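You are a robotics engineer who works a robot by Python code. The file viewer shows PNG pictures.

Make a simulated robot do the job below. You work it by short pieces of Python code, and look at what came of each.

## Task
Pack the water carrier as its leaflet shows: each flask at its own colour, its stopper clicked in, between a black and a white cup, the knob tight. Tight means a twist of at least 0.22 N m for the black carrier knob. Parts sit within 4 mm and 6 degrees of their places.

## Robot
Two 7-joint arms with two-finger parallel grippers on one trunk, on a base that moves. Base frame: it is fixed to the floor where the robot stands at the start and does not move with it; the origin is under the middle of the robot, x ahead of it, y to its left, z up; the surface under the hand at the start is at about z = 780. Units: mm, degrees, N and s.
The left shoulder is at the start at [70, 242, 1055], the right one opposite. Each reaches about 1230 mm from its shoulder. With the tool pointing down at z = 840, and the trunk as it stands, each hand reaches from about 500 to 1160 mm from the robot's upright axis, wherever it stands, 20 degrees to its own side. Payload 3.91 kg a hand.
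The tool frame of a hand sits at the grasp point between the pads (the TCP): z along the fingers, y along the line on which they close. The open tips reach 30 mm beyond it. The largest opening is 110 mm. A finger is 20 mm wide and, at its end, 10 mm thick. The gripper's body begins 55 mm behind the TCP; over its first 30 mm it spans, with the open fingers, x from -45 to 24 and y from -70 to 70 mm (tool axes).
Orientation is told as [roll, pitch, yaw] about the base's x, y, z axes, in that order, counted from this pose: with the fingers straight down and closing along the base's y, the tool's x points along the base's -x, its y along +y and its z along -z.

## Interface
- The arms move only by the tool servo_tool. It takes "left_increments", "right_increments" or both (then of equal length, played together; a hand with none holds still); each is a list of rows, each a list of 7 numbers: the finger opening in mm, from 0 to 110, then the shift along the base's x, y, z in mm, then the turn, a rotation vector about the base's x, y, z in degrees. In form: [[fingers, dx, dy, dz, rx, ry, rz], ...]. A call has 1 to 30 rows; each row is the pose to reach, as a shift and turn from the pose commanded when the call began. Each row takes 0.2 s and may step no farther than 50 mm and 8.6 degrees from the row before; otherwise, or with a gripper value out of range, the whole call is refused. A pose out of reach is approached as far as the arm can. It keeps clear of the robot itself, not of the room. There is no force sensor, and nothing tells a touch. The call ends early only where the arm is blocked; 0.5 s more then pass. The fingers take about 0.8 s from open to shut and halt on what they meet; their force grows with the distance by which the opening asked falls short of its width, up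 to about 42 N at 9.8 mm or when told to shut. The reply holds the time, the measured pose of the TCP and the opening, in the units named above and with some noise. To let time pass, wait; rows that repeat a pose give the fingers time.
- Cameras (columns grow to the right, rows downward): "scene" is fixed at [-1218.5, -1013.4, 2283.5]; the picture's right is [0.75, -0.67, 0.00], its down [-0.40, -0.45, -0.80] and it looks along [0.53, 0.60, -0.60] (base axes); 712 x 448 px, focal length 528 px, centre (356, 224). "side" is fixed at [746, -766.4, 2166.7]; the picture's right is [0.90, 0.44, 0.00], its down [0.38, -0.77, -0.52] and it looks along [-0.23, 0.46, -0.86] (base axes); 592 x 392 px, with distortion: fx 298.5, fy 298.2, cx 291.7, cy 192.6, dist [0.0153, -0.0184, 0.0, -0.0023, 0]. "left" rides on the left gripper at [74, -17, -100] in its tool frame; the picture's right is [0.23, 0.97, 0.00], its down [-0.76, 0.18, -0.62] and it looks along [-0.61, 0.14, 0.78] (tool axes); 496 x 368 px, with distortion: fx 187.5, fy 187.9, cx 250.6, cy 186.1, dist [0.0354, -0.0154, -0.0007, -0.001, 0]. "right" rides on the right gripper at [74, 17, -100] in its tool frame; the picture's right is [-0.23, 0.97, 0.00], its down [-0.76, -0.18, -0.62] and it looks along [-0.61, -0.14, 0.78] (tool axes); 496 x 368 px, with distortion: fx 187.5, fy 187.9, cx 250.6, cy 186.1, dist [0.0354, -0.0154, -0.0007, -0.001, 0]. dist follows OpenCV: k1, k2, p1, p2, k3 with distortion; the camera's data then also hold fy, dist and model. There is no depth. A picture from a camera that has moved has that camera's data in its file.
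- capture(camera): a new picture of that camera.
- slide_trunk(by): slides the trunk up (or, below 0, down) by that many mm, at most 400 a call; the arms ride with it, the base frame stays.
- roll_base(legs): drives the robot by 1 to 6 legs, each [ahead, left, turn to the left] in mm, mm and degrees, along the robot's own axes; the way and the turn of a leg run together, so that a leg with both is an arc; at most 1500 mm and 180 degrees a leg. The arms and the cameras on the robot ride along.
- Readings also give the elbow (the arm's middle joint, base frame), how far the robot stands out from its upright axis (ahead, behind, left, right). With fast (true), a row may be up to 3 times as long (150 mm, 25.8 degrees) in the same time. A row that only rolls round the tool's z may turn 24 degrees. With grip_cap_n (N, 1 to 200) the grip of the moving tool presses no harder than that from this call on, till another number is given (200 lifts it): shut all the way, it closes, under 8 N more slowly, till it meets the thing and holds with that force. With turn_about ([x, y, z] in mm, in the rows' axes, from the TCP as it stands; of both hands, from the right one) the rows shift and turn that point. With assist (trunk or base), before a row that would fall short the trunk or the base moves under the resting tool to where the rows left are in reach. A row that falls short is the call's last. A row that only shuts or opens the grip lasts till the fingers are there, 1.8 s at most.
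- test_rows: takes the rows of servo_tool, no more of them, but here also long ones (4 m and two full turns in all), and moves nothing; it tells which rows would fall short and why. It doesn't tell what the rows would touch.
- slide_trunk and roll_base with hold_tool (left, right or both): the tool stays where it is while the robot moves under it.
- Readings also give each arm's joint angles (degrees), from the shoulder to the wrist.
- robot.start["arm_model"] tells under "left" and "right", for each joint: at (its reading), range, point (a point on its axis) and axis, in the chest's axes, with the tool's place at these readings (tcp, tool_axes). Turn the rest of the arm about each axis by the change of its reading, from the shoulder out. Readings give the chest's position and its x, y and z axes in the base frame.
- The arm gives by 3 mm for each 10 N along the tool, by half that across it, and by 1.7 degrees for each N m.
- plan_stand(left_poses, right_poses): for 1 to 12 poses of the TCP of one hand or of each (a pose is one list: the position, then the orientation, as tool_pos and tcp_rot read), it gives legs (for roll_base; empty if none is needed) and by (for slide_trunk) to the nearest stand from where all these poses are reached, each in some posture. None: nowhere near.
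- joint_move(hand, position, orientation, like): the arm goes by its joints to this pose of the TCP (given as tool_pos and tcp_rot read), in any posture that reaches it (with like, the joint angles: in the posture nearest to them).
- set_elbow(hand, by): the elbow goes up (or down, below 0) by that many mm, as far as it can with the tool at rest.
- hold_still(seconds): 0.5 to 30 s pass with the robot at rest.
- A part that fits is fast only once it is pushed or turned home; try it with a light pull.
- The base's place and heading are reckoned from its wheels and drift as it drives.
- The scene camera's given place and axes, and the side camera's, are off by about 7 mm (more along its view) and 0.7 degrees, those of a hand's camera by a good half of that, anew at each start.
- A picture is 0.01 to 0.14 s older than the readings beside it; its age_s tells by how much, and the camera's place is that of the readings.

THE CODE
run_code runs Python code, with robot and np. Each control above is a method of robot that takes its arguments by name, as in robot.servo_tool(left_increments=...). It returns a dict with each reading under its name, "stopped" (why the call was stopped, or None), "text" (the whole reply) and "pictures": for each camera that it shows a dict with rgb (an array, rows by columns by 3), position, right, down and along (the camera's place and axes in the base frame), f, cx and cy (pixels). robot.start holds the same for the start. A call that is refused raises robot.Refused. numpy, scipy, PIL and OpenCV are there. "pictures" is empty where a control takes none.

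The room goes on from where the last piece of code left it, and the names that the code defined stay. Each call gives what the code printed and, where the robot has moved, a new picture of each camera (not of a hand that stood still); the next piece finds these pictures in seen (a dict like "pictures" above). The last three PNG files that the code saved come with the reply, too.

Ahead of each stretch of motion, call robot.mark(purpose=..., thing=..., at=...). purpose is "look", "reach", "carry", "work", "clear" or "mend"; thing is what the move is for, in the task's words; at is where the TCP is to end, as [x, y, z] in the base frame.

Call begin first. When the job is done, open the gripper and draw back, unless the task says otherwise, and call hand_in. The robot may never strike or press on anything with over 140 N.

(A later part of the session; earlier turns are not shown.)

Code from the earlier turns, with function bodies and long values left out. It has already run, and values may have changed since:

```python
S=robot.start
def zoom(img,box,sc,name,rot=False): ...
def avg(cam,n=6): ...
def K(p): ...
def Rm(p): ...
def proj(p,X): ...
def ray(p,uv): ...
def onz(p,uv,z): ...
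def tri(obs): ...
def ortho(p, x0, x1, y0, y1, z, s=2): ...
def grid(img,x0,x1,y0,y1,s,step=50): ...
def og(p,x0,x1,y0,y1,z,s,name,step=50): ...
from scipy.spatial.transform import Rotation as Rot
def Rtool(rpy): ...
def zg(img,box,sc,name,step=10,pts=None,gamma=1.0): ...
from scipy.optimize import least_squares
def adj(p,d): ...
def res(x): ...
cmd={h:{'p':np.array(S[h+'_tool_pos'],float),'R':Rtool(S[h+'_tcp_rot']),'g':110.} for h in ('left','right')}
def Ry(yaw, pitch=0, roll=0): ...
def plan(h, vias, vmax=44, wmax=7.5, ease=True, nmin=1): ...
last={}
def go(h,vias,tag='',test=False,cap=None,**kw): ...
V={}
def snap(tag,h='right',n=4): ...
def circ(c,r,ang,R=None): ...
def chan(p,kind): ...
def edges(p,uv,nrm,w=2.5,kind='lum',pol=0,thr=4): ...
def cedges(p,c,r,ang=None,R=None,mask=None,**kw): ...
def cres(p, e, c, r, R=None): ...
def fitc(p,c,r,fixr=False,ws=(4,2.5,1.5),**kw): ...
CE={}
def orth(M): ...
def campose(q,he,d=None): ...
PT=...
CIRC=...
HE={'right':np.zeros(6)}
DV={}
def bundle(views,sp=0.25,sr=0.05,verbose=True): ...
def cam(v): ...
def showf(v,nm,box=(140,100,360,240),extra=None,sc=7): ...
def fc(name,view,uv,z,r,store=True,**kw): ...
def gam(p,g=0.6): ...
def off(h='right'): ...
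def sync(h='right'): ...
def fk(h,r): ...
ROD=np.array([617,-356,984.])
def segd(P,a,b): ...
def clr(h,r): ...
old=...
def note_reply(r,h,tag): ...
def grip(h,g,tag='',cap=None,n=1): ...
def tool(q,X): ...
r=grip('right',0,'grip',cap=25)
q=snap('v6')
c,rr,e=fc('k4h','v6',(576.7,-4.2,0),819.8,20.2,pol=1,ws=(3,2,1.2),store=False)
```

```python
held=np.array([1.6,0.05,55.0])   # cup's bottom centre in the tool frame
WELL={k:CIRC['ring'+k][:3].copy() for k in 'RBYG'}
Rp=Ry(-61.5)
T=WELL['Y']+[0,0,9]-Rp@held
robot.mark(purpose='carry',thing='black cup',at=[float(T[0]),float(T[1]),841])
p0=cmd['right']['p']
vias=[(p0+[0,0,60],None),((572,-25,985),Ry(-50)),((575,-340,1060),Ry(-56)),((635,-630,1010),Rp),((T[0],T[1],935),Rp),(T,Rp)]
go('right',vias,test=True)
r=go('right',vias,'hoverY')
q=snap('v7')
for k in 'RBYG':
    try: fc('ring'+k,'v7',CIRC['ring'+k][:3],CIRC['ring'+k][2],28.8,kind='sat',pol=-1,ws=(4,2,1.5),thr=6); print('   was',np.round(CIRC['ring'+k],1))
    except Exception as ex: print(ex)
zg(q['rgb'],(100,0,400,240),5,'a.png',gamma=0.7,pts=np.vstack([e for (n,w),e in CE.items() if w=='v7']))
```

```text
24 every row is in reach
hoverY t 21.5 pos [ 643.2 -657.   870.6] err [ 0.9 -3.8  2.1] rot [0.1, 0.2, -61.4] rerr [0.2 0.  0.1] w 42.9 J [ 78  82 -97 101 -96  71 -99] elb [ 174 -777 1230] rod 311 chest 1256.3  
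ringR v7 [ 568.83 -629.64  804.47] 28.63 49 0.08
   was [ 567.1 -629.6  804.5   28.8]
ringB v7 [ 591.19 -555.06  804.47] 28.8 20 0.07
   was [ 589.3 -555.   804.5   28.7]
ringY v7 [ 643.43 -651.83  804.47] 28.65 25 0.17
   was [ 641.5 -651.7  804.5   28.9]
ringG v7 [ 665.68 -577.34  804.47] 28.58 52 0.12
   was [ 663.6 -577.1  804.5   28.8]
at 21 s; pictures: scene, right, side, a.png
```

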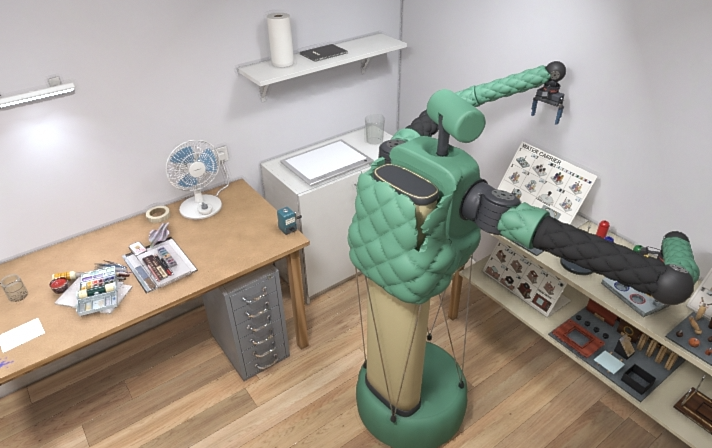

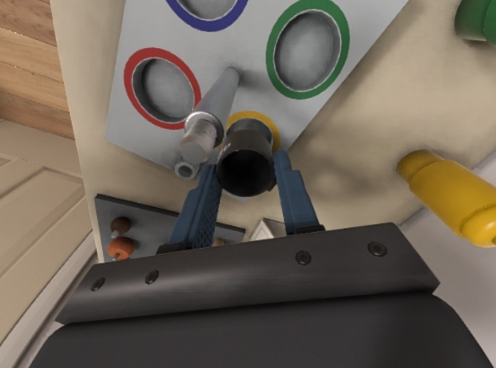

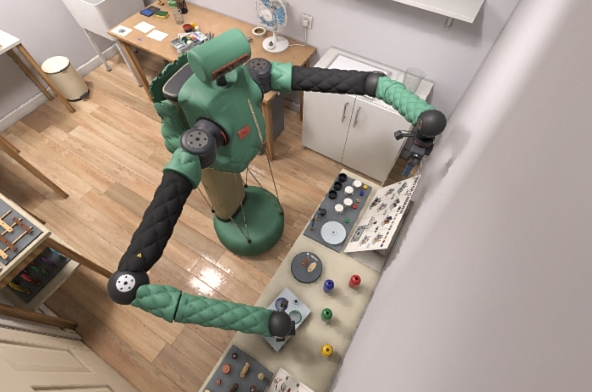

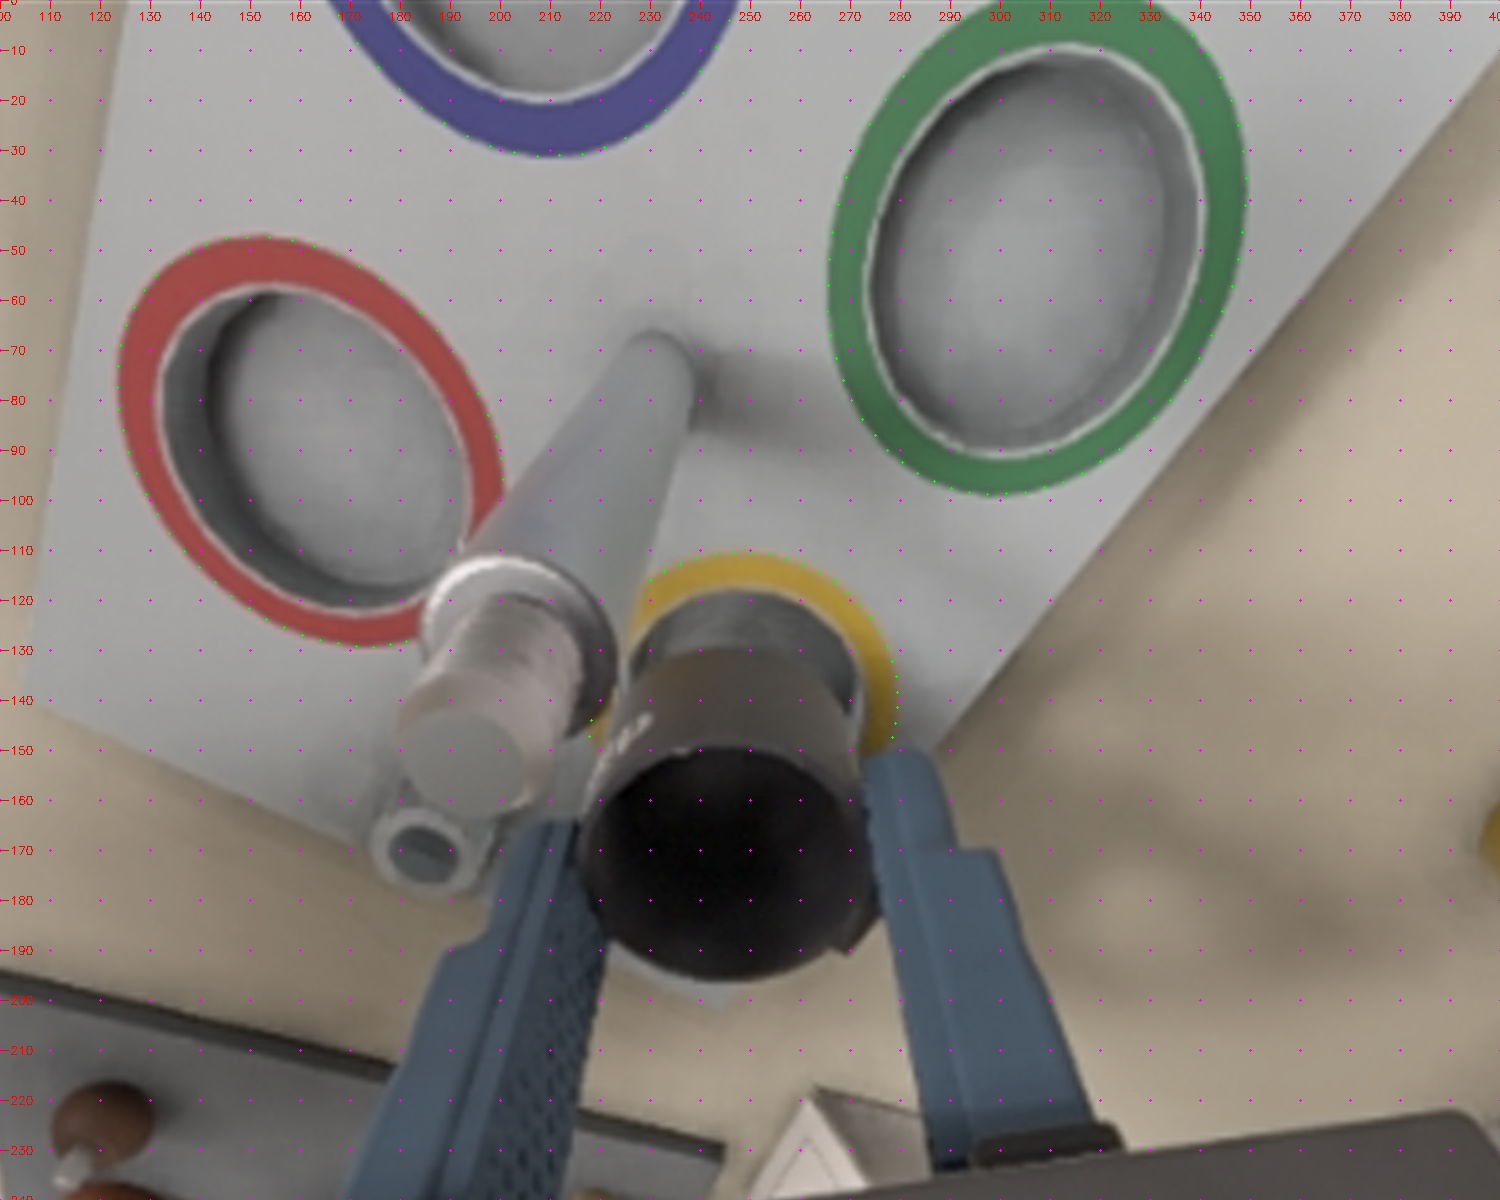

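```python
for k in [('k4','v4'),('k3','v4'),('w3','v4'),('w2','v4')]: CE.pop(k,None)
bundle(['s0','v1','v2','v3','v5','v6','v7'],sp=0.5,sr=0.07)
p=cam('v7'); zb=CIRC['ringG'][2]
for k in 'RG': fc('hole'+k,'v7',CIRC['ring'+k][:3],zb,22.5,pol=1,ws=(1.5,1.2),store=False)
ctr=np.mean([CIRC['ring'+k][:3] for k in 'RBYG'],0); print('centre',ctr)
pts=[]
for z in(918,): pass
for z in np.arange(900,930,4.): print(z,np.round(onz(p,(192.5,153),z)[0],1),np.round(onz(p,(203.5,130),z)[0],1))
a=np.arange(0,360,8.)
pts=np.vstack([circ([*CIRC['ring'+k][:2],z],22.4,a) for k in 'RG' for z in(zb-16,)])
zg(V['v7']['rgb'],(100,0,400,240),5,'a.png',gamma=0.7,pts=proj(p,pts))
```

```text
cost 66.4 n 1038 he [ 4.03  4.24  5.8  -0.09  0.5  -0.01] sd [0.81 0.32 1.03 0.09 0.12 0.09] cam [ 76.83  21.84 -95.2 ] fg [9.33 0.65]
s0 [ 0.21 -0.14  0.11 -0.02 -0.02  0.02]
v1 [ 0.19 -0.09 -0.25  0.02  0.   -0.07]
v2 [-0.77  0.46 -0.31  0.01  0.03  0.03]
v3 [ 0.14  0.15  0.04  0.   -0.   -0.08]
v5 [ 0.32 -0.18  0.39 -0.02 -0.    0.03]
v6 [-0.18 -0.19  0.06 -0.    0.   -0.01]
v7 [-0.2   0.09 -0.02  0.   -0.01  0.02]
ringR [ 568.58 -630.3   803.41   28.77] [0.57 0.72 1.36 0.1 ]
ringB [ 590.76 -555.53  803.42   28.75] [0.56 0.62 1.36 0.1 ]
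ringY [ 643.33 -652.48  803.42   28.9 ] [0.62 0.78 1.37 0.12]
ringG [ 665.4  -577.55  803.39   28.73] [0.62 0.67 1.37 0.1 ]
plate [ 665.28 -140.61  801.16   62.05] [0.61 0.69 1.27 0.19]
w4 [641.2   -7.83 819.2   21.94] [0.64 0.71 1.3  0.09]
w2 [648.86 117.85 819.19  21.95] [0.7  0.73 1.3  0.09]
w1 [675.89 174.92 819.19  21.93] [0.79 0.88 1.3  0.11]
w3 [669.91  46.08 819.19  21.95] [0.72 0.68 1.3  0.1 ]
k3 [580.47  59.06 819.46  20.32] [0.59 0.64 1.47 0.15]
k4 [576.71  -4.1  819.44  20.22] [0.54 0.77 1.47 0.15]
k2 [584.65 122.31 819.45  20.23] [0.66 0.76 1.47 0.15]
k1 [588.24 186.03 819.47  20.82] [0.73 1.   1.47 0.16]
hold [715.45  89.95 798.63   6.09] [1.7  0.77 2.05 0.09]
bm [ 744.2 -403.3  882.4]
gm [ 779.9 -516.7  884.2]
ph [ 664.7 -140.4  804.8]
sockL [ 641.2 -519.5  819.2]
sockR [ 591.6 -688.1  819.1]
t_nr [ 531.5 -207.2  783.8]
holeR v7 [ 568.43 -630.14  803.39] 22.24 54 0.13
holeG v7 [ 665.32 -577.47  803.39] 22.26 60 0.18
centre [ 617.01640829 -603.96653365  803.41098462]
900.0 [ 612.8 -619.   900. ] [ 615.8 -608.6  900. ]
904.0 [ 613.5 -616.6  904. ] [ 616.4 -606.8  904. ]
908.0 [ 614.3 -614.2  908. ] [ 617.  -605.1  908. ]
912.0 [ 615.1 -611.8  912. ] [ 617.6 -603.3  912. ]
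916.0 [ 615.8 -609.4  916. ] [ 618.1 -601.5  916. ]
920.0 [ 616.6 -607.   920. ] [ 618.7 -599.8  920. ]
924.0 [ 617.3 -604.6  924. ] [ 619.3 -598.   924. ]
928.0 [ 618.1 -602.2  928. ] [ 619.9 -596.2  928. ]
at 21 s; pictures: a.png
```

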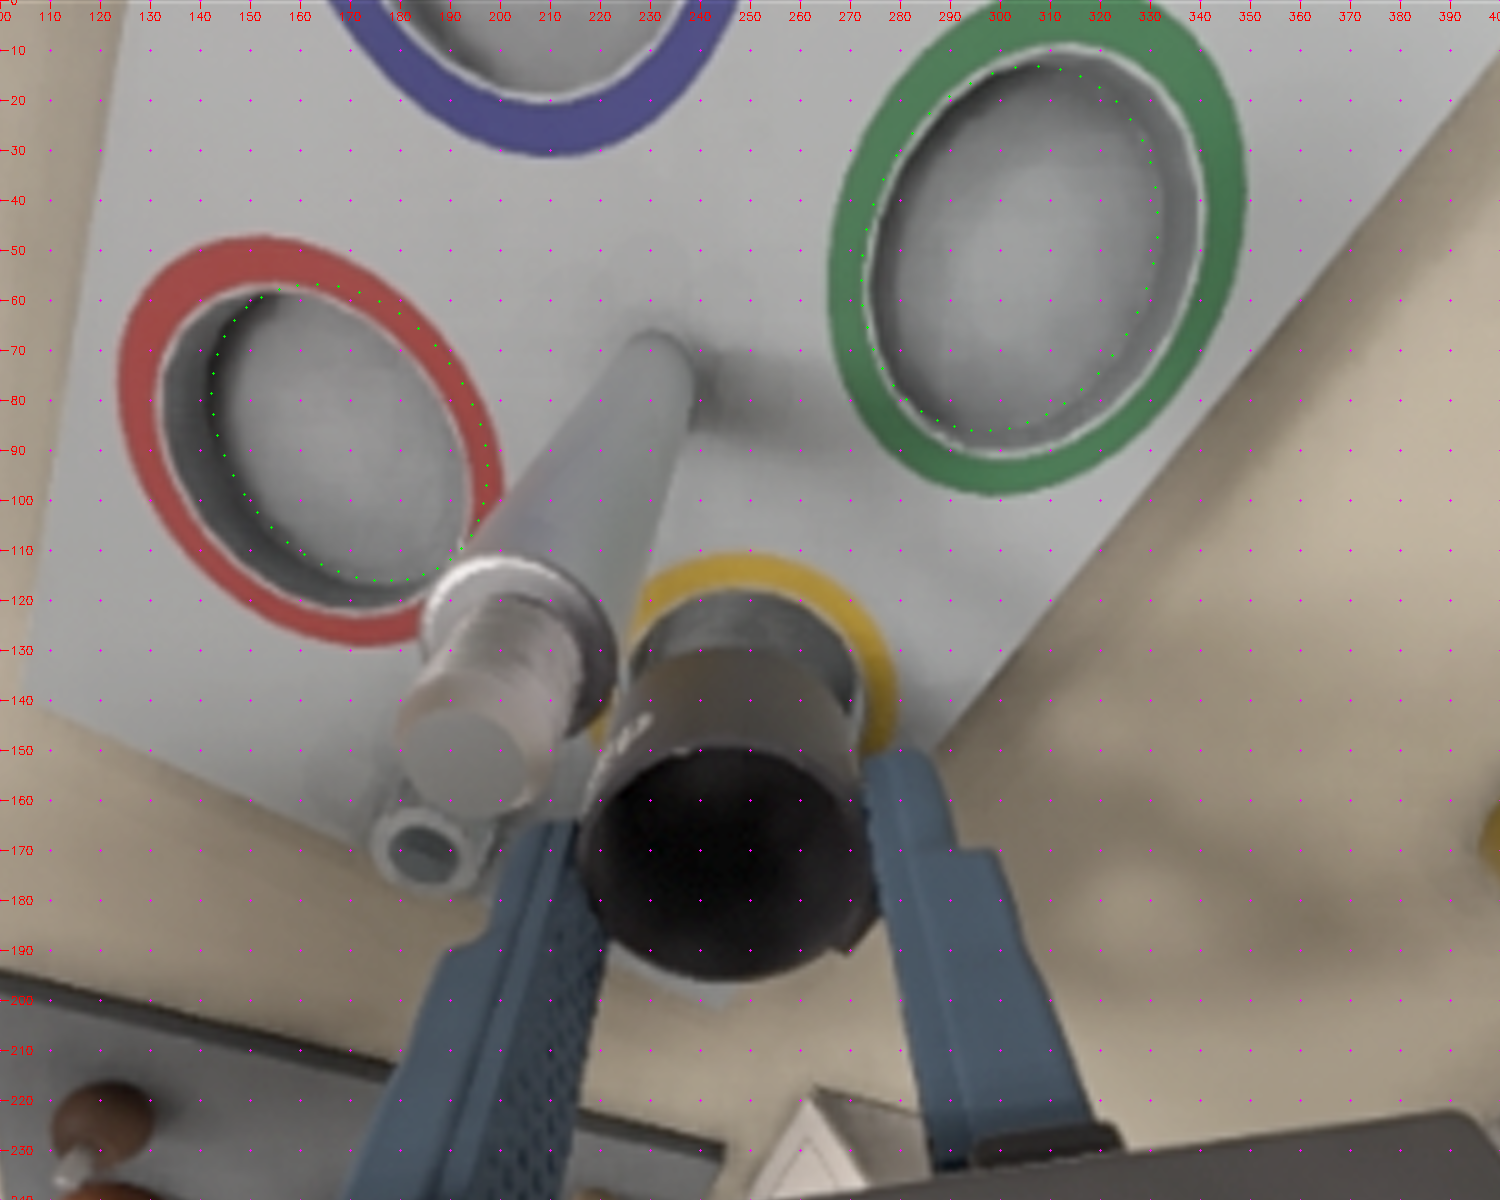

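```python
BASE=np.array([617.0,-604.0,-16.5]); ZB=803.4
LOC={'G':(39,39),'Y':(39,-39),'R':(-39,-39),'B':(-39,39)}
def bpt(l,b=None,z=None):
    b=BASE if b is None else b; a=np.radians(b[2])
    return np.array([b[0]+l[0]*np.cos(a)-l[1]*np.sin(a),b[1]+l[0]*np.sin(a)+l[1]*np.cos(a),ZB if z is None else z])
def fitbase(v,keys='RBYG',freez=True,pr=True):
    p=cam(v); x=np.r_[BASE,ZB]
    for w in(4,2,1.5):
        E={k:cedges(p,bpt(LOC[k],x,x[3]),28.75,ang=np.arange(0,360,4.),w=w,kind='sat',pol=-1,thr=6) for k in keys}
        f=lambda x:np.concatenate([cres(p,e,bpt(LOC[k],x,x[3]),28.75) for k,e in E.items() if len(e)]+[[(x[3]-ZB)*(0.3 if freez else 100)]])
        s=least_squares(f,x,loss='cauchy',f_scale=0.25); x=s.x
    k=np.abs(s.fun)<0.6
    if pr: print('base',np.round(x,2),'n',k.sum(),len(k),'rms',round(np.sqrt(np.mean(s.fun[k]**2)),2))
    return x
def toolcam(v):
    q=V[v]; return campose(dict(q,tcp=np.zeros(3),R=np.eye(3)),HE[q['hand']])
def fitheld(v,c0,r,Rh=None,fixr=True,ws=(3,2,1.2),**kw):
    # circle fixed in the tool frame; Rh: its axes in the tool frame
    p=toolcam(v); Rh=np.eye(3) if Rh is None else Rh; c0=np.array(c0,float); x=np.array([0,0,r])
    for w in ws:
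        e=cedges(p,c0+Rh@[x[0],x[1],0],x[2],R=Rh,w=w,**kw)
        s=least_squares(lambda x:np.r_[cres(p,e,c0+Rh@[x[0],x[1],0],x[2],Rh),(x[2]-r)*(100 if fixr else 0)],x,loss='cauchy',f_scale=0.3); x=s.x
    c=c0+Rh@[x[0],x[1],0]; k=np.abs(s.fun)<0.7
    print('held',np.round(c,2),'r',round(x[2],2),'n',k.sum(),len(k),'rms',round(np.sqrt(np.mean(s.fun[k]**2)),2)); return c
def mis(v,target,heldpt):
    q=V[v]; d=DV.get(v,np.zeros(6)); X=q['tcp']+d[:3]+q['R']@heldpt; e=np.array(target)-X; print('to go',np.round(e,2)); return e
b=fitbase('v7')
c=fitheld('v7',(1.6,0,19.3),20.25,pol=1,fixr=False)
c=fitheld('v7',(1.6,0,19.3),20.25,pol=1)
held=c+[0,0,35.6]
e=mis('v7',bpt(LOC['Y'],b,b[3]),held)
r=go('right',[(cmd['right']['p']+e+[0,0,3],)],'align',vmax=8)
q=snap('v8'); b=fitbase('v8'); e=mis('v8',bpt(LOC['Y'],b,b[3]),held)
zg(q['rgb'],(190,100,310,210),10,'a.png',gamma=0.7,pts=proj(toolcam('v8'),circ(held,21.9,np.arange(0,360,10.))))
```

```text
base [ 616.99 -603.95  -16.46  803.31] n 222 226 rms 0.14
held [ 0.71 -0.32 19.3 ] r 20.87 n 40 44 rms 0.28
held [ 1.43 -0.25 19.3 ] r 20.25 n 24 33 rms 0.21
to go [  1.26   3.16 -12.38]
align t 22.4 pos [ 643.  -652.4  859.4] err [-0.5 -2.4  0.3] rot [0.1, 0.2, -61.4] rerr [0.2 0.  0.1] w 42.9 J [ 77  82 -97 100 -96  70 -99] elb [ 180 -772 1223] rod 304 chest 1256.3  
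base [ 616.03 -603.71  -16.5   803.02] n 231 234 rms 0.16
to go [ 0.26 -1.13 -1.48]
at 22 s; pictures: scene, right, side, a.png
```

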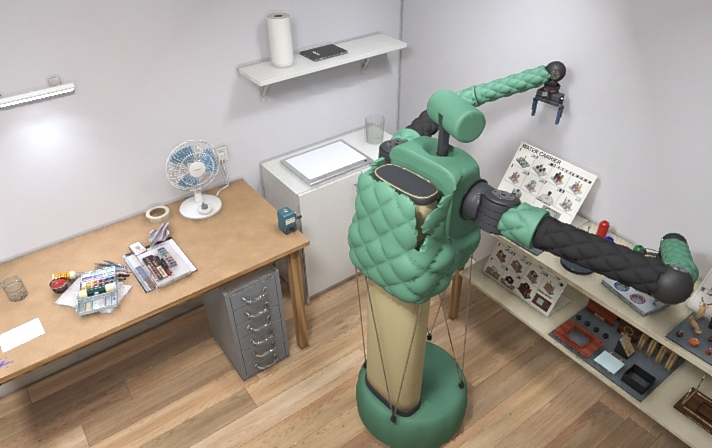

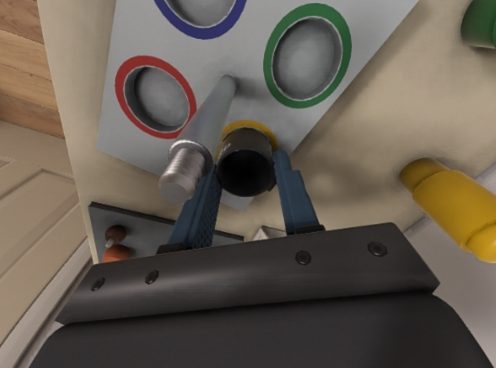

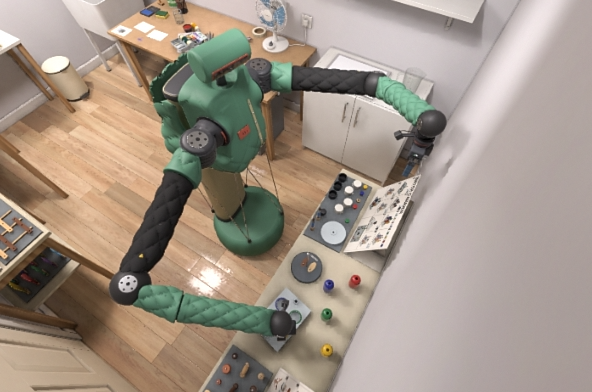

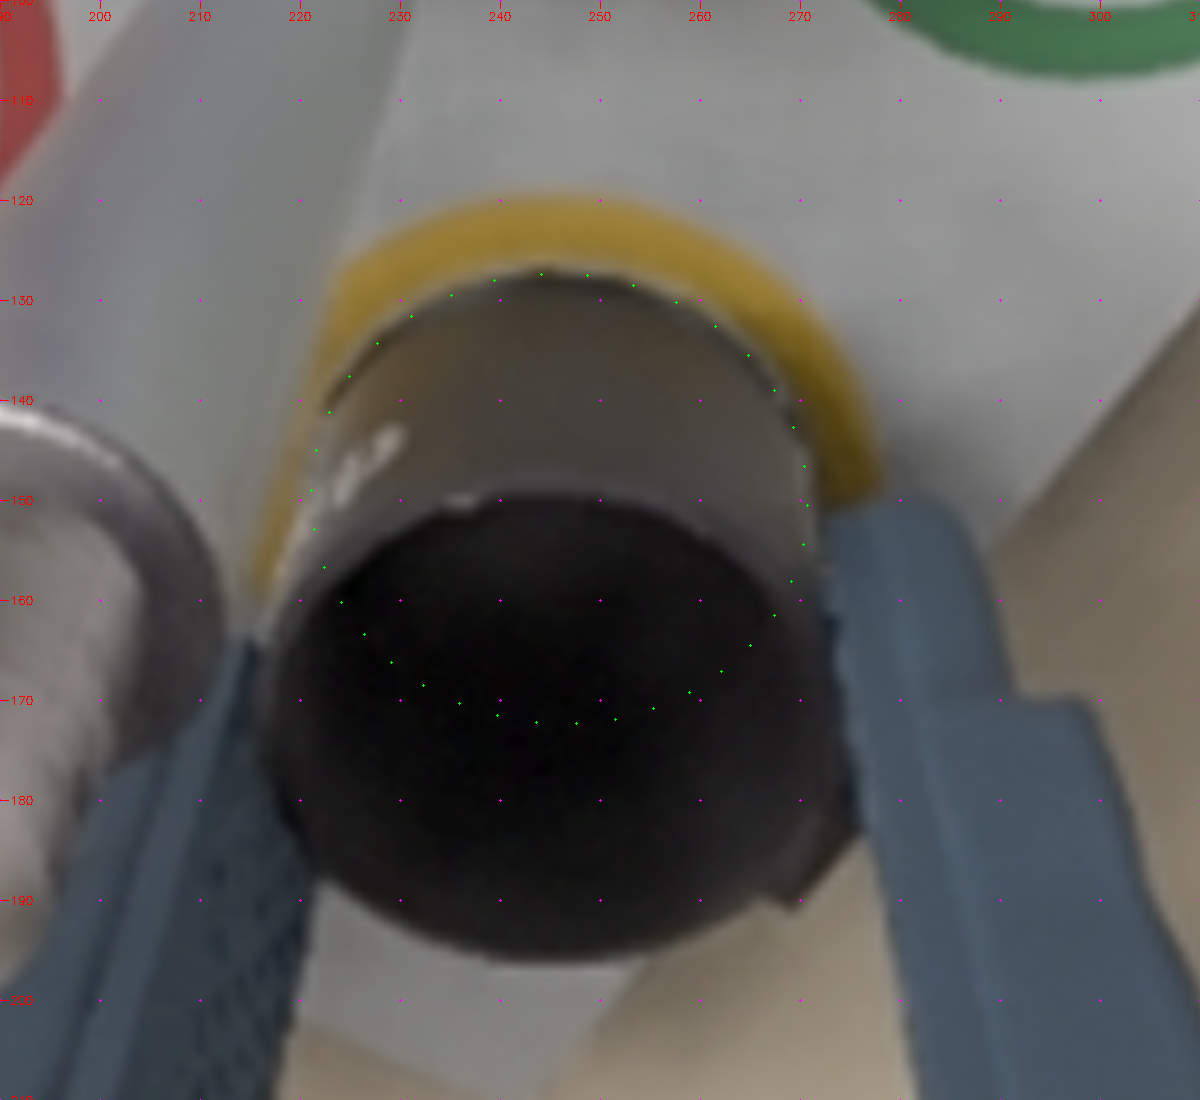

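```python
p0=cmd['right']['p']
r=go('right',[(p0+[e[0],e[1],-1],),(p0+[e[0],e[1],-17],)],'in',vmax=5)
q=snap('v9'); b=fitbase('v9'); c=fitheld('v9',(1.6,0,19.3),20.25,pol=1); e=mis('v9',bpt(LOC['Y'],b,b[3]),held)
zg(q['rgb'],(170,100,310,220),9,'a.png',gamma=0.7,pts=proj(toolcam('v9'),circ(held,21.9,np.arange(0,360,10.))))
```

```text
in t 24.1 pos [ 644.7 -654.4  842.7] err [ 0.9 -3.3  0.6] rot [0.1, -0.3, -61.4] rerr [-0.2 -0.2  0.1] w 43.1 J [ 76  81 -97 100 -97  69 -98] elb [ 182 -770 1221] rod 299 chest 1256.5  
base [ 616.56 -603.9   -16.39  803.25] n 207 210 rms 0.16
held [ 1.14 -1.56 19.3 ] r 20.25 n 33 44 rms 0.28
to go [-1.05  1.15 15.46]
at 24 s; pictures: scene, right, side, a.png
```

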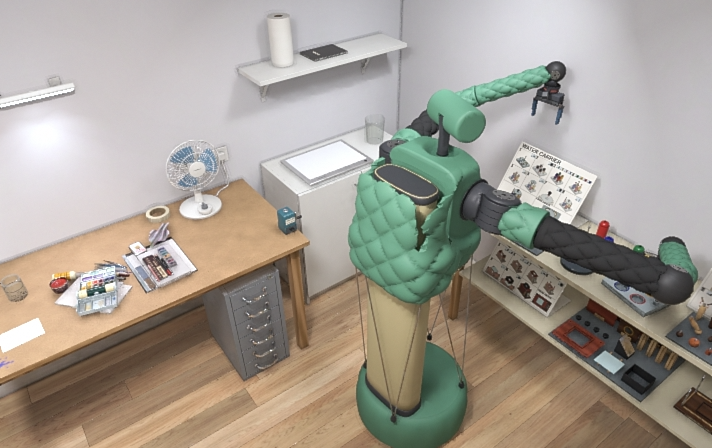

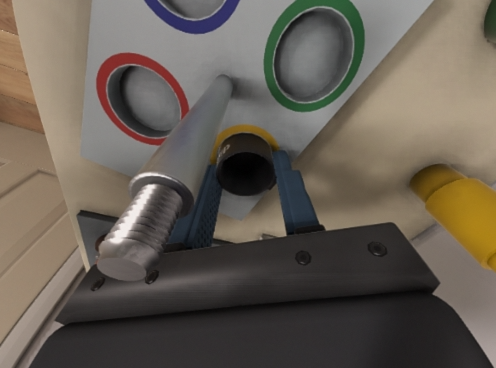

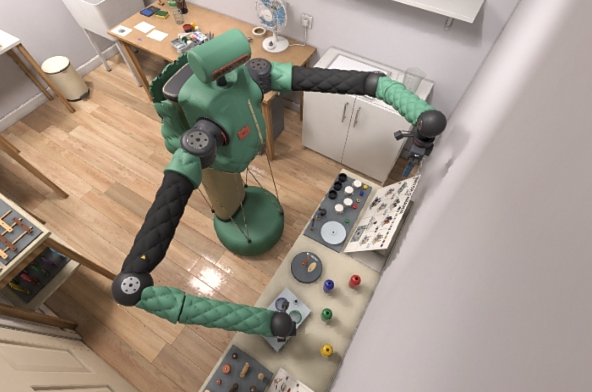

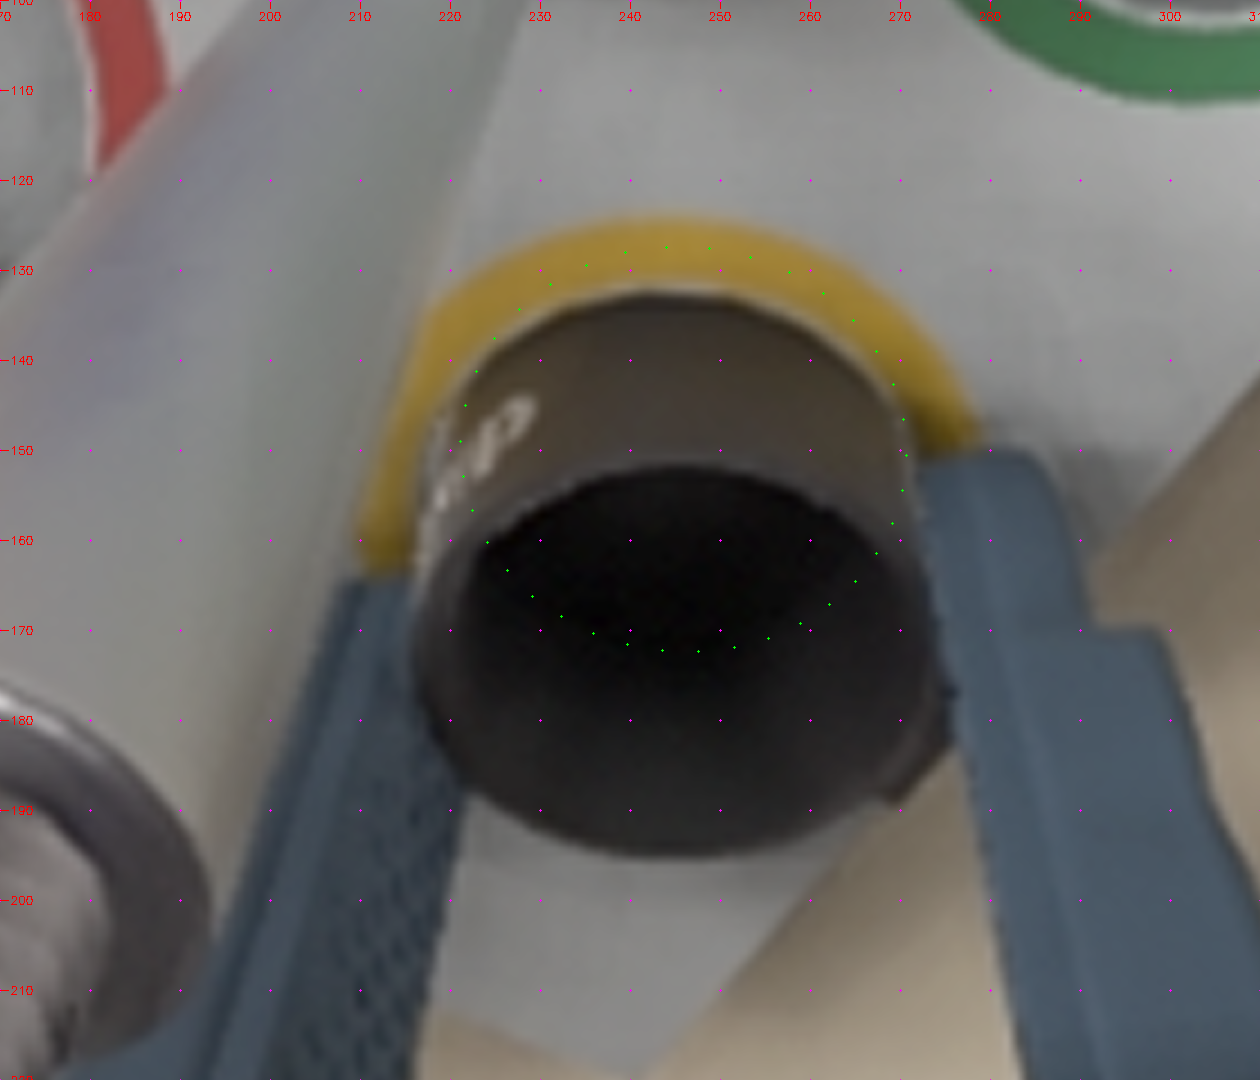

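```python
cmd['right']['p']=cmd['right']['p']+[0.7,-3,0.5]   # bookkeeping only: my record was taken during a sway
robot.mark(purpose='clear',thing='black cup',at=[644.7,-654.4,960])
grip('right',56,'open')
K3=CIRC['k3'][:2]
robot.mark(purpose='reach',thing='black cup',at=[float(K3[0]),float(K3[1]),838])
p0=cmd['right']['p']; Rk=Ry(-138.7)
vias=[(p0+[0,0,90],None),((630,-625,1000),Ry(-66)),((575,-340,1045),Ry(-100)),((K3[0],K3[1]-35,975),Ry(-135)),((*K3,900),Rk),((*K3,862),Rk,58)]
go('right',vias,test=True)
r=go('right',vias,'overk3')
q=snap('v10')
c,rr,e=fc('k3','v10',CIRC['k3'][:3],819.4,20.25,pol=1,ws=(4,2,1.2)); print(tool(q,c))
for n,r_,pol in(('w3',21.9,-1),('w2',21.9,-1),('w4',21.9,-1),('k2',20.2,1)):
    fc(n,'v10',CIRC[n][:3],819.3,r_,pol=pol,ws=(4,2,1.2)); print('   was',np.round(CIRC[n],1))
zg(q['rgb'],(0,0,496,240),3,'a.png',step=50,gamma=0.7,pts=np.vstack([e for (n,w),e in CE.items() if w=='v10']))
```

```text
open t 24.6 pos [ 644.2 -652.3  842.6] err [-0.3  1.8  0. ] rot [-0.2, 0.1, -61.4] rerr [-0.   0.2  0.1] w 56.1 J [ 76  81 -97 100 -96  69 -99] elb [ 185 -770 1220] rod 302 chest 1256.3  
24 every row is in reach
overk3 t 31.0 pos [579.   58.4 860.3] err [-1.5 -0.7 -1.7] rot [0.0, 0.0, -138.7] rerr [0. 0. 0.] w 58.1 J [  76   25  -98  116 -109   83   52] elb [ 559 -436 1128] rod 131 chest 1256.6  
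k3 v10 [578.91  60.88 819.4 ] 20.97 37 0.25
[ 1.56794435 -1.92780322 40.9       ]
w3 v10 [669.59  47.45 819.3 ] 21.89 47 0.17
   was [669.9  46.1 819.2  21.9]
w2 v10 [648.76 118.9  819.3 ] 22.1 30 0.26
   was [648.9 117.9 819.2  21.9]
w4 v10 [640.75  -6.01 819.3 ] 21.86 55 0.21
   was [641.2  -7.8 819.2  21.9]
k2 v10 [582.35 123.22 819.3 ] 20.83 37 0.34
   was [584.6 122.3 819.5  20.2]
at 31 s; pictures: scene, right, side, a.png
```

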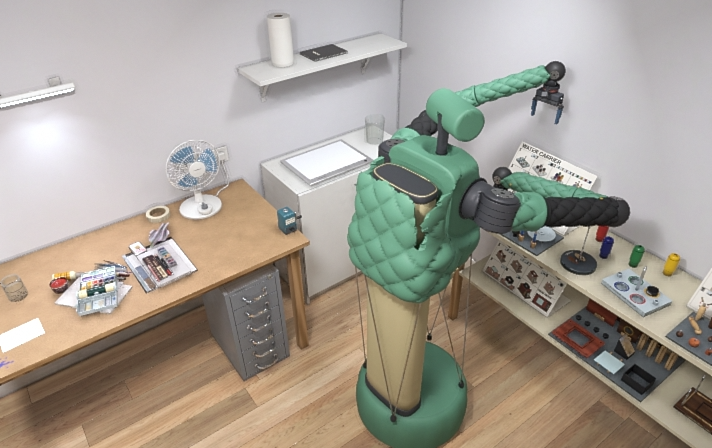

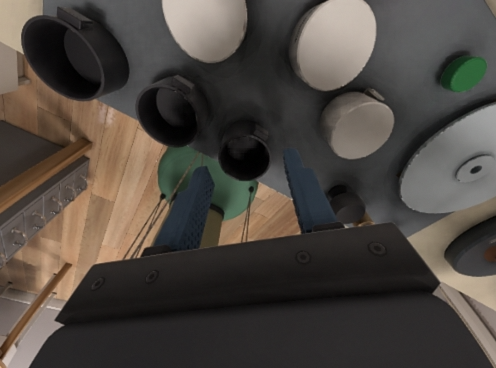

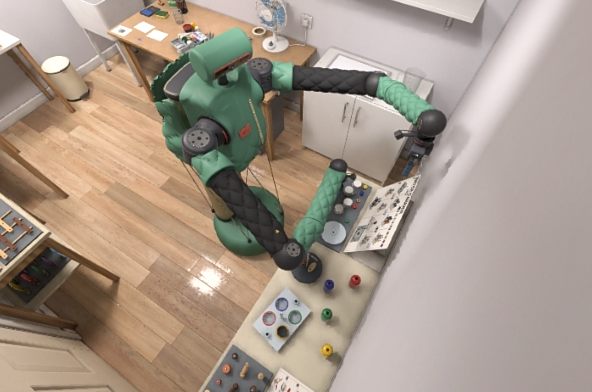

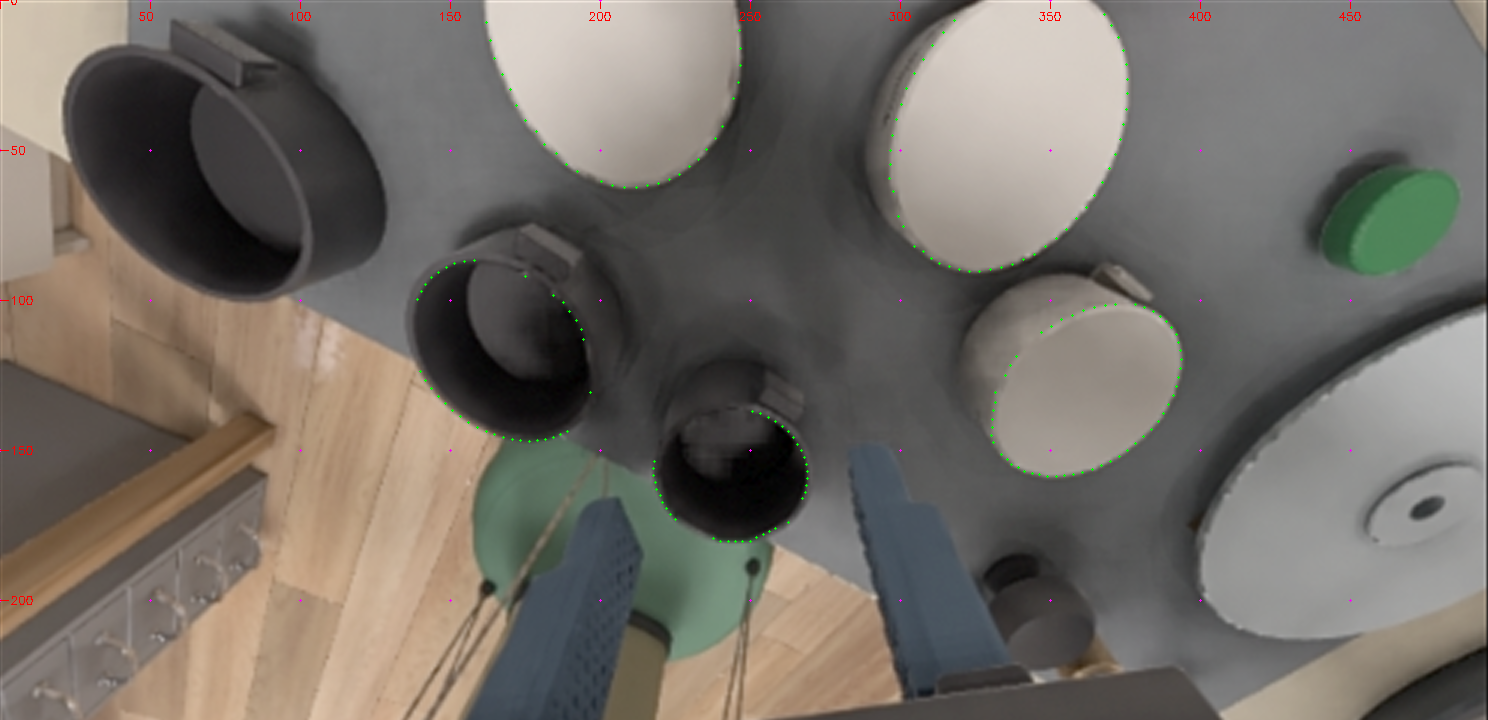

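```python
CE.pop(('k3','v10')); CE.pop(('k2','v10')); CE.pop(('k1','v2'))
fc('plate','v10',CIRC['plate'][:3],801.2,62,pol=-1,ws=(4,2,1.2))
PT['ph','v10']=(475.3,169.7)
bundle(['s0','v1','v2','v3','v5','v6','v7','v10'],sp=0.6,sr=0.08)
zg(V['v10']['rgb'],(380,40,496,230),8,'a.png',gamma=0.9,pts=CE['plate','v10'])
```

```text
plate v10 [ 664.81 -139.29  801.2 ] 61.96 35 0.25
cost 69.1 n 1107 he [ 4.43  4.32  5.22 -0.11  0.49 -0.02] sd [0.51 0.3  0.75 0.07 0.1  0.09] cam [ 77.23  21.92 -95.78] fg [9.38 0.86]
s0 [ 0.32 -0.09  0.09 -0.01 -0.02  0.03]
v1 [ 0.31 -0.11 -0.31  0.01 -0.   -0.07]
v2 [-0.76  0.7  -0.3   0.03  0.03  0.02]
v3 [ 0.08  0.29 -0.02  0.   -0.01 -0.07]
v5 [ 0.28 -0.05  0.33 -0.03 -0.01  0.05]
v6 [-0.2  -0.04 -0.05 -0.01  0.01  0.  ]
v7 [-0.32  0.02 -0.01  0.   -0.01  0.02]
v10 [ 0.05 -0.67  0.26  0.01 -0.02 -0.03]
ringR [ 568.44 -629.99  804.06   28.76] [0.63 0.67 1.25 0.1 ]
ringB [ 590.59 -555.26  804.07   28.74] [0.59 0.54 1.25 0.11]
ringY [ 643.16 -652.15  804.07   28.89] [0.7  0.72 1.25 0.13]
ringG [ 665.21 -577.25  804.05   28.72] [0.68 0.56 1.25 0.11]
plate [ 665.14 -140.39  801.73   62.08] [0.45 0.47 0.87 0.17]
w4 [641.1   -7.24 819.35  22.  ] [0.39 0.47 0.83 0.08]
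w2 [648.92 118.51 819.36  22.02] [0.47 0.61 0.83 0.09]
w1 [676.04 175.75 819.35  21.99] [0.6  0.77 0.84 0.11]
w3 [670.13  46.56 819.32  22.01] [0.46 0.49 0.83 0.08]
k3 [580.19  59.58 820.23  20.28] [0.45 0.5  1.16 0.14]
k4 [576.45  -3.48 820.21  20.19] [0.42 0.61 1.16 0.14]
k2 [584.35 122.81 820.23  20.21] [0.52 0.66 1.16 0.14]
hold [715.41  90.52 799.07   6.1 ] [1.61 0.62 1.71 0.09]
bm [ 743.9 -403.   883.1]
gm [ 779.6 -516.4  884.8]
ph [ 664.6 -140.1  805.5]
sockL [ 641.  -519.3  819.9]
sockR [ 591.5 -687.8  819.7]
t_nr [ 531.3 -207.   784.1]
at 31 s; pictures: a.png
```

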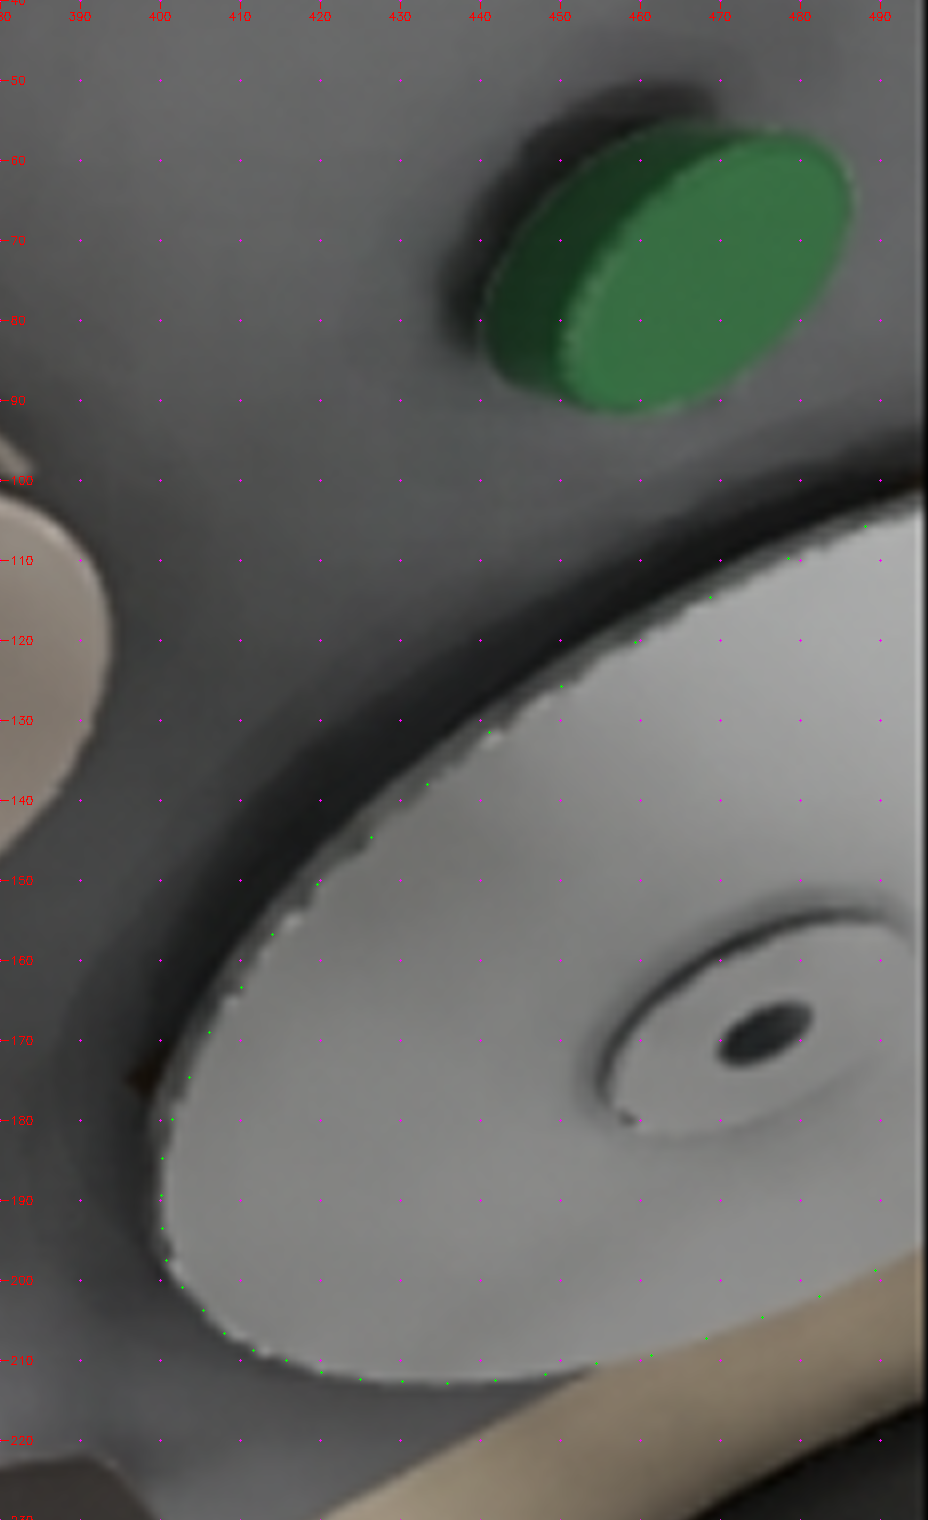

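```python
BASE=np.array([616.85,-603.66,-16.47]); ZB=804.05
p0=cmd['right']['p']
d=np.r_[CIRC['k3'][:2],835.5]-(V['v10']['tcp']+DV['v10'][:3])
r=go('right',[(p0+d*[1,1,0.3],),(p0+d,)],'down',vmax=14)
grip('right',0,'grip',cap=30)
q=snap('v11')
zr=q['tcp'][2]-820.1
c=fitheld('v11',(0,0,zr),20.25,pol=1,ws=(3,1.5,1.0))
showf('v11','a',box=(170,110,340,240),extra=q['tcp']+circ(c,20.25,np.arange(0,360,10.))@q['R'].T,sc=8)
```

```text
down t 32.1 pos [581.5  61.  836. ] err [-0.1  0.1 -0.9] rot [0.0, 0.0, -138.7] rerr [0. 0. 0.] w 58.1 J [  74   24  -99  114 -110   82   51] elb [ 556 -434 1113] rod 117 chest 1256.6  
grip t 33.7 pos [580.3  61.6 836.7] err [-1.3  0.7 -0.2] rot [-0.1, -0.2, -138.7] rerr [-0.1  0.2 -0. ] w 42.9 J [  74   24  -99  114 -110   82   51] elb [ 558 -433 1114] rod 118 chest 1256.6  
held [-2.13 -1.58 16.6 ] r 20.25 n 25 28 rms 0.34
at 34 s; pictures: scene, right, side, a.png
```

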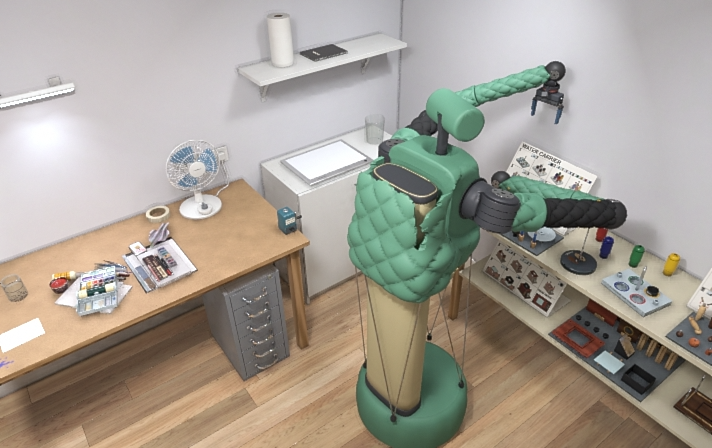

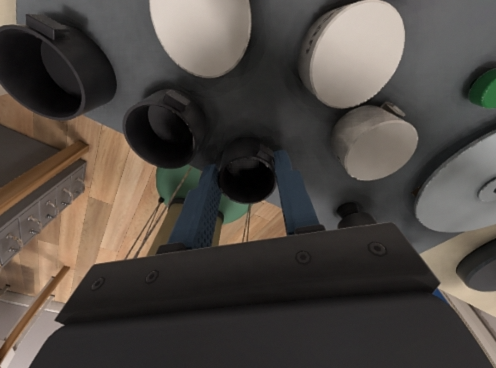

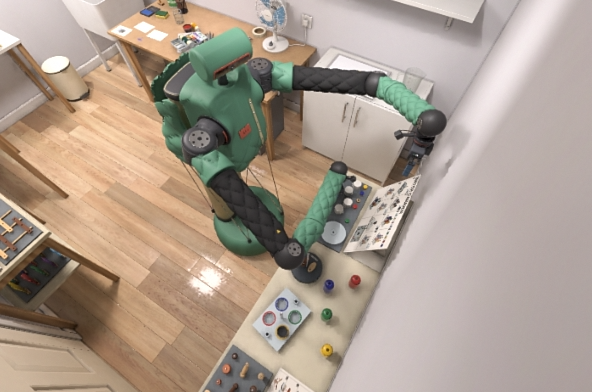

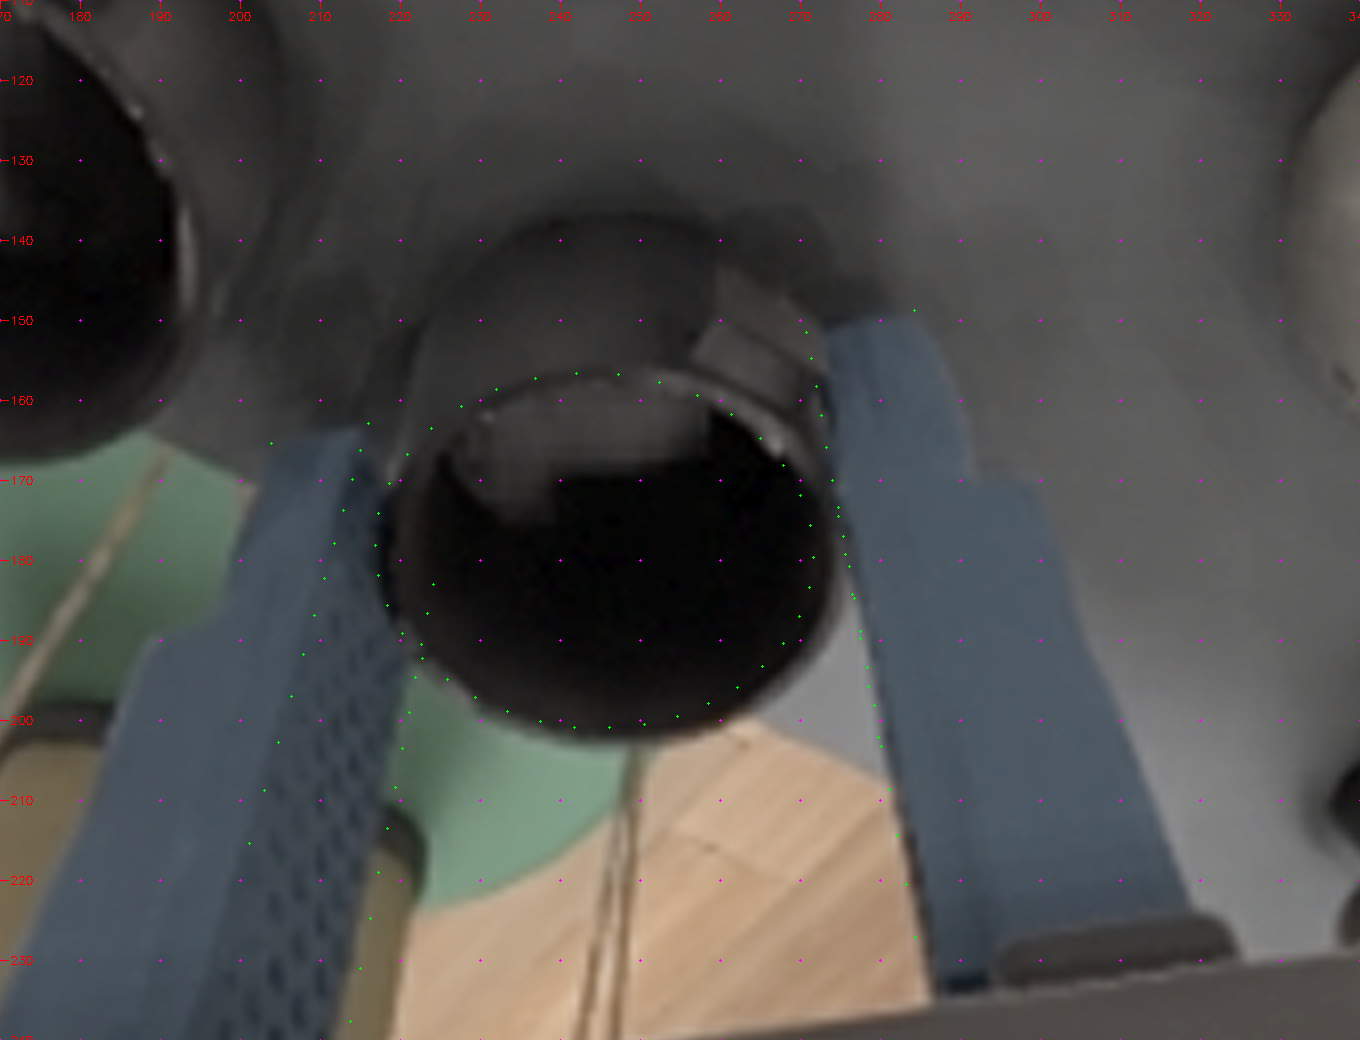

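```python
def heldcup(v,zr,Rh=None,x0=0.):
    # outer far rim edge gives the cup's place along the tool's x; the fingers centre it in y
    p=toolcam(v); Rh=np.eye(3) if Rh is None else Rh; x=x0
    for w in(4,2,1.5):
        c=np.array([0,0,zr])+Rh[:,0]*x
        e=cedges(p,c,22.0,ang=np.arange(140,221,4.),R=Rh,w=w,pol=1)
        s=least_squares(lambda u:cres(p,e,np.array([0,0,zr])+Rh[:,0]*u[0],22.0,Rh),[x],loss='cauchy',f_scale=0.3); x=s.x[0]
    c=np.array([0,0,zr])+Rh[:,0]*x; print('cup rim',np.round(c,2),len(e),round(np.sqrt(np.mean(s.fun**2)),2)); return c
print('first cup check'); heldcup('v7',19.0,x0=1.5)
c=heldcup('v11',zr); held=c+[0,0,36]
Rp=Ry(-151.5); T=bpt(LOC['R'])+[0,0,5]-Rp@held
robot.mark(purpose='carry',thing='black cup',at=[float(T[0]),float(T[1]),float(T[2]-20)])
p0=cmd['right']['p']
vias=[(p0+[0,0,55],None),((574,5,975),Ry(-140)),((560,-330,1058),Ry(-146)),((T[0]-3,T[1]+25,985),Rp),((T[0],T[1],915),Rp),(T,Rp)]
r=go('right',vias,'hoverR')
q=snap('v12'); b=fitbase('v12'); c=heldcup('v12',zr,x0=c[0]); held=c+[0,0,36]; e=mis('v12',bpt(LOC['R'],b,b[3]),held)
zg(q['rgb'],(100,0,400,240),5,'a.png',gamma=0.7,pts=proj(toolcam('v12'),np.vstack([circ(held,21.9,np.arange(0,360,10.)),circ(c,22,np.arange(0,360,10.))])))
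```

```text
first cup check
cup rim [ 2.07  0.   19.  ] 19 0.08
cup rim [-3.48  0.   16.6 ] 21 0.25
hoverR t 39.7 pos [ 570.  -627.3  863.7] err [-1.5  1.   2.1] rot [-0.1, 0.0, -151.5] rerr [ 0.1  0.  -0. ] w 42.9 J [ 69  88 -91 111 -99  70  -4] elb [ 120 -784 1239] rod 285 chest 1257.7  
base [ 615.67 -603.22  -16.61  802.8 ] n 210 217 rms 0.14
cup rim [-3.54  0.   16.6 ] 21 0.14
to go [ 0.31 -0.53 -8.3 ]
at 40 s; pictures: scene, right, side, a.png
```

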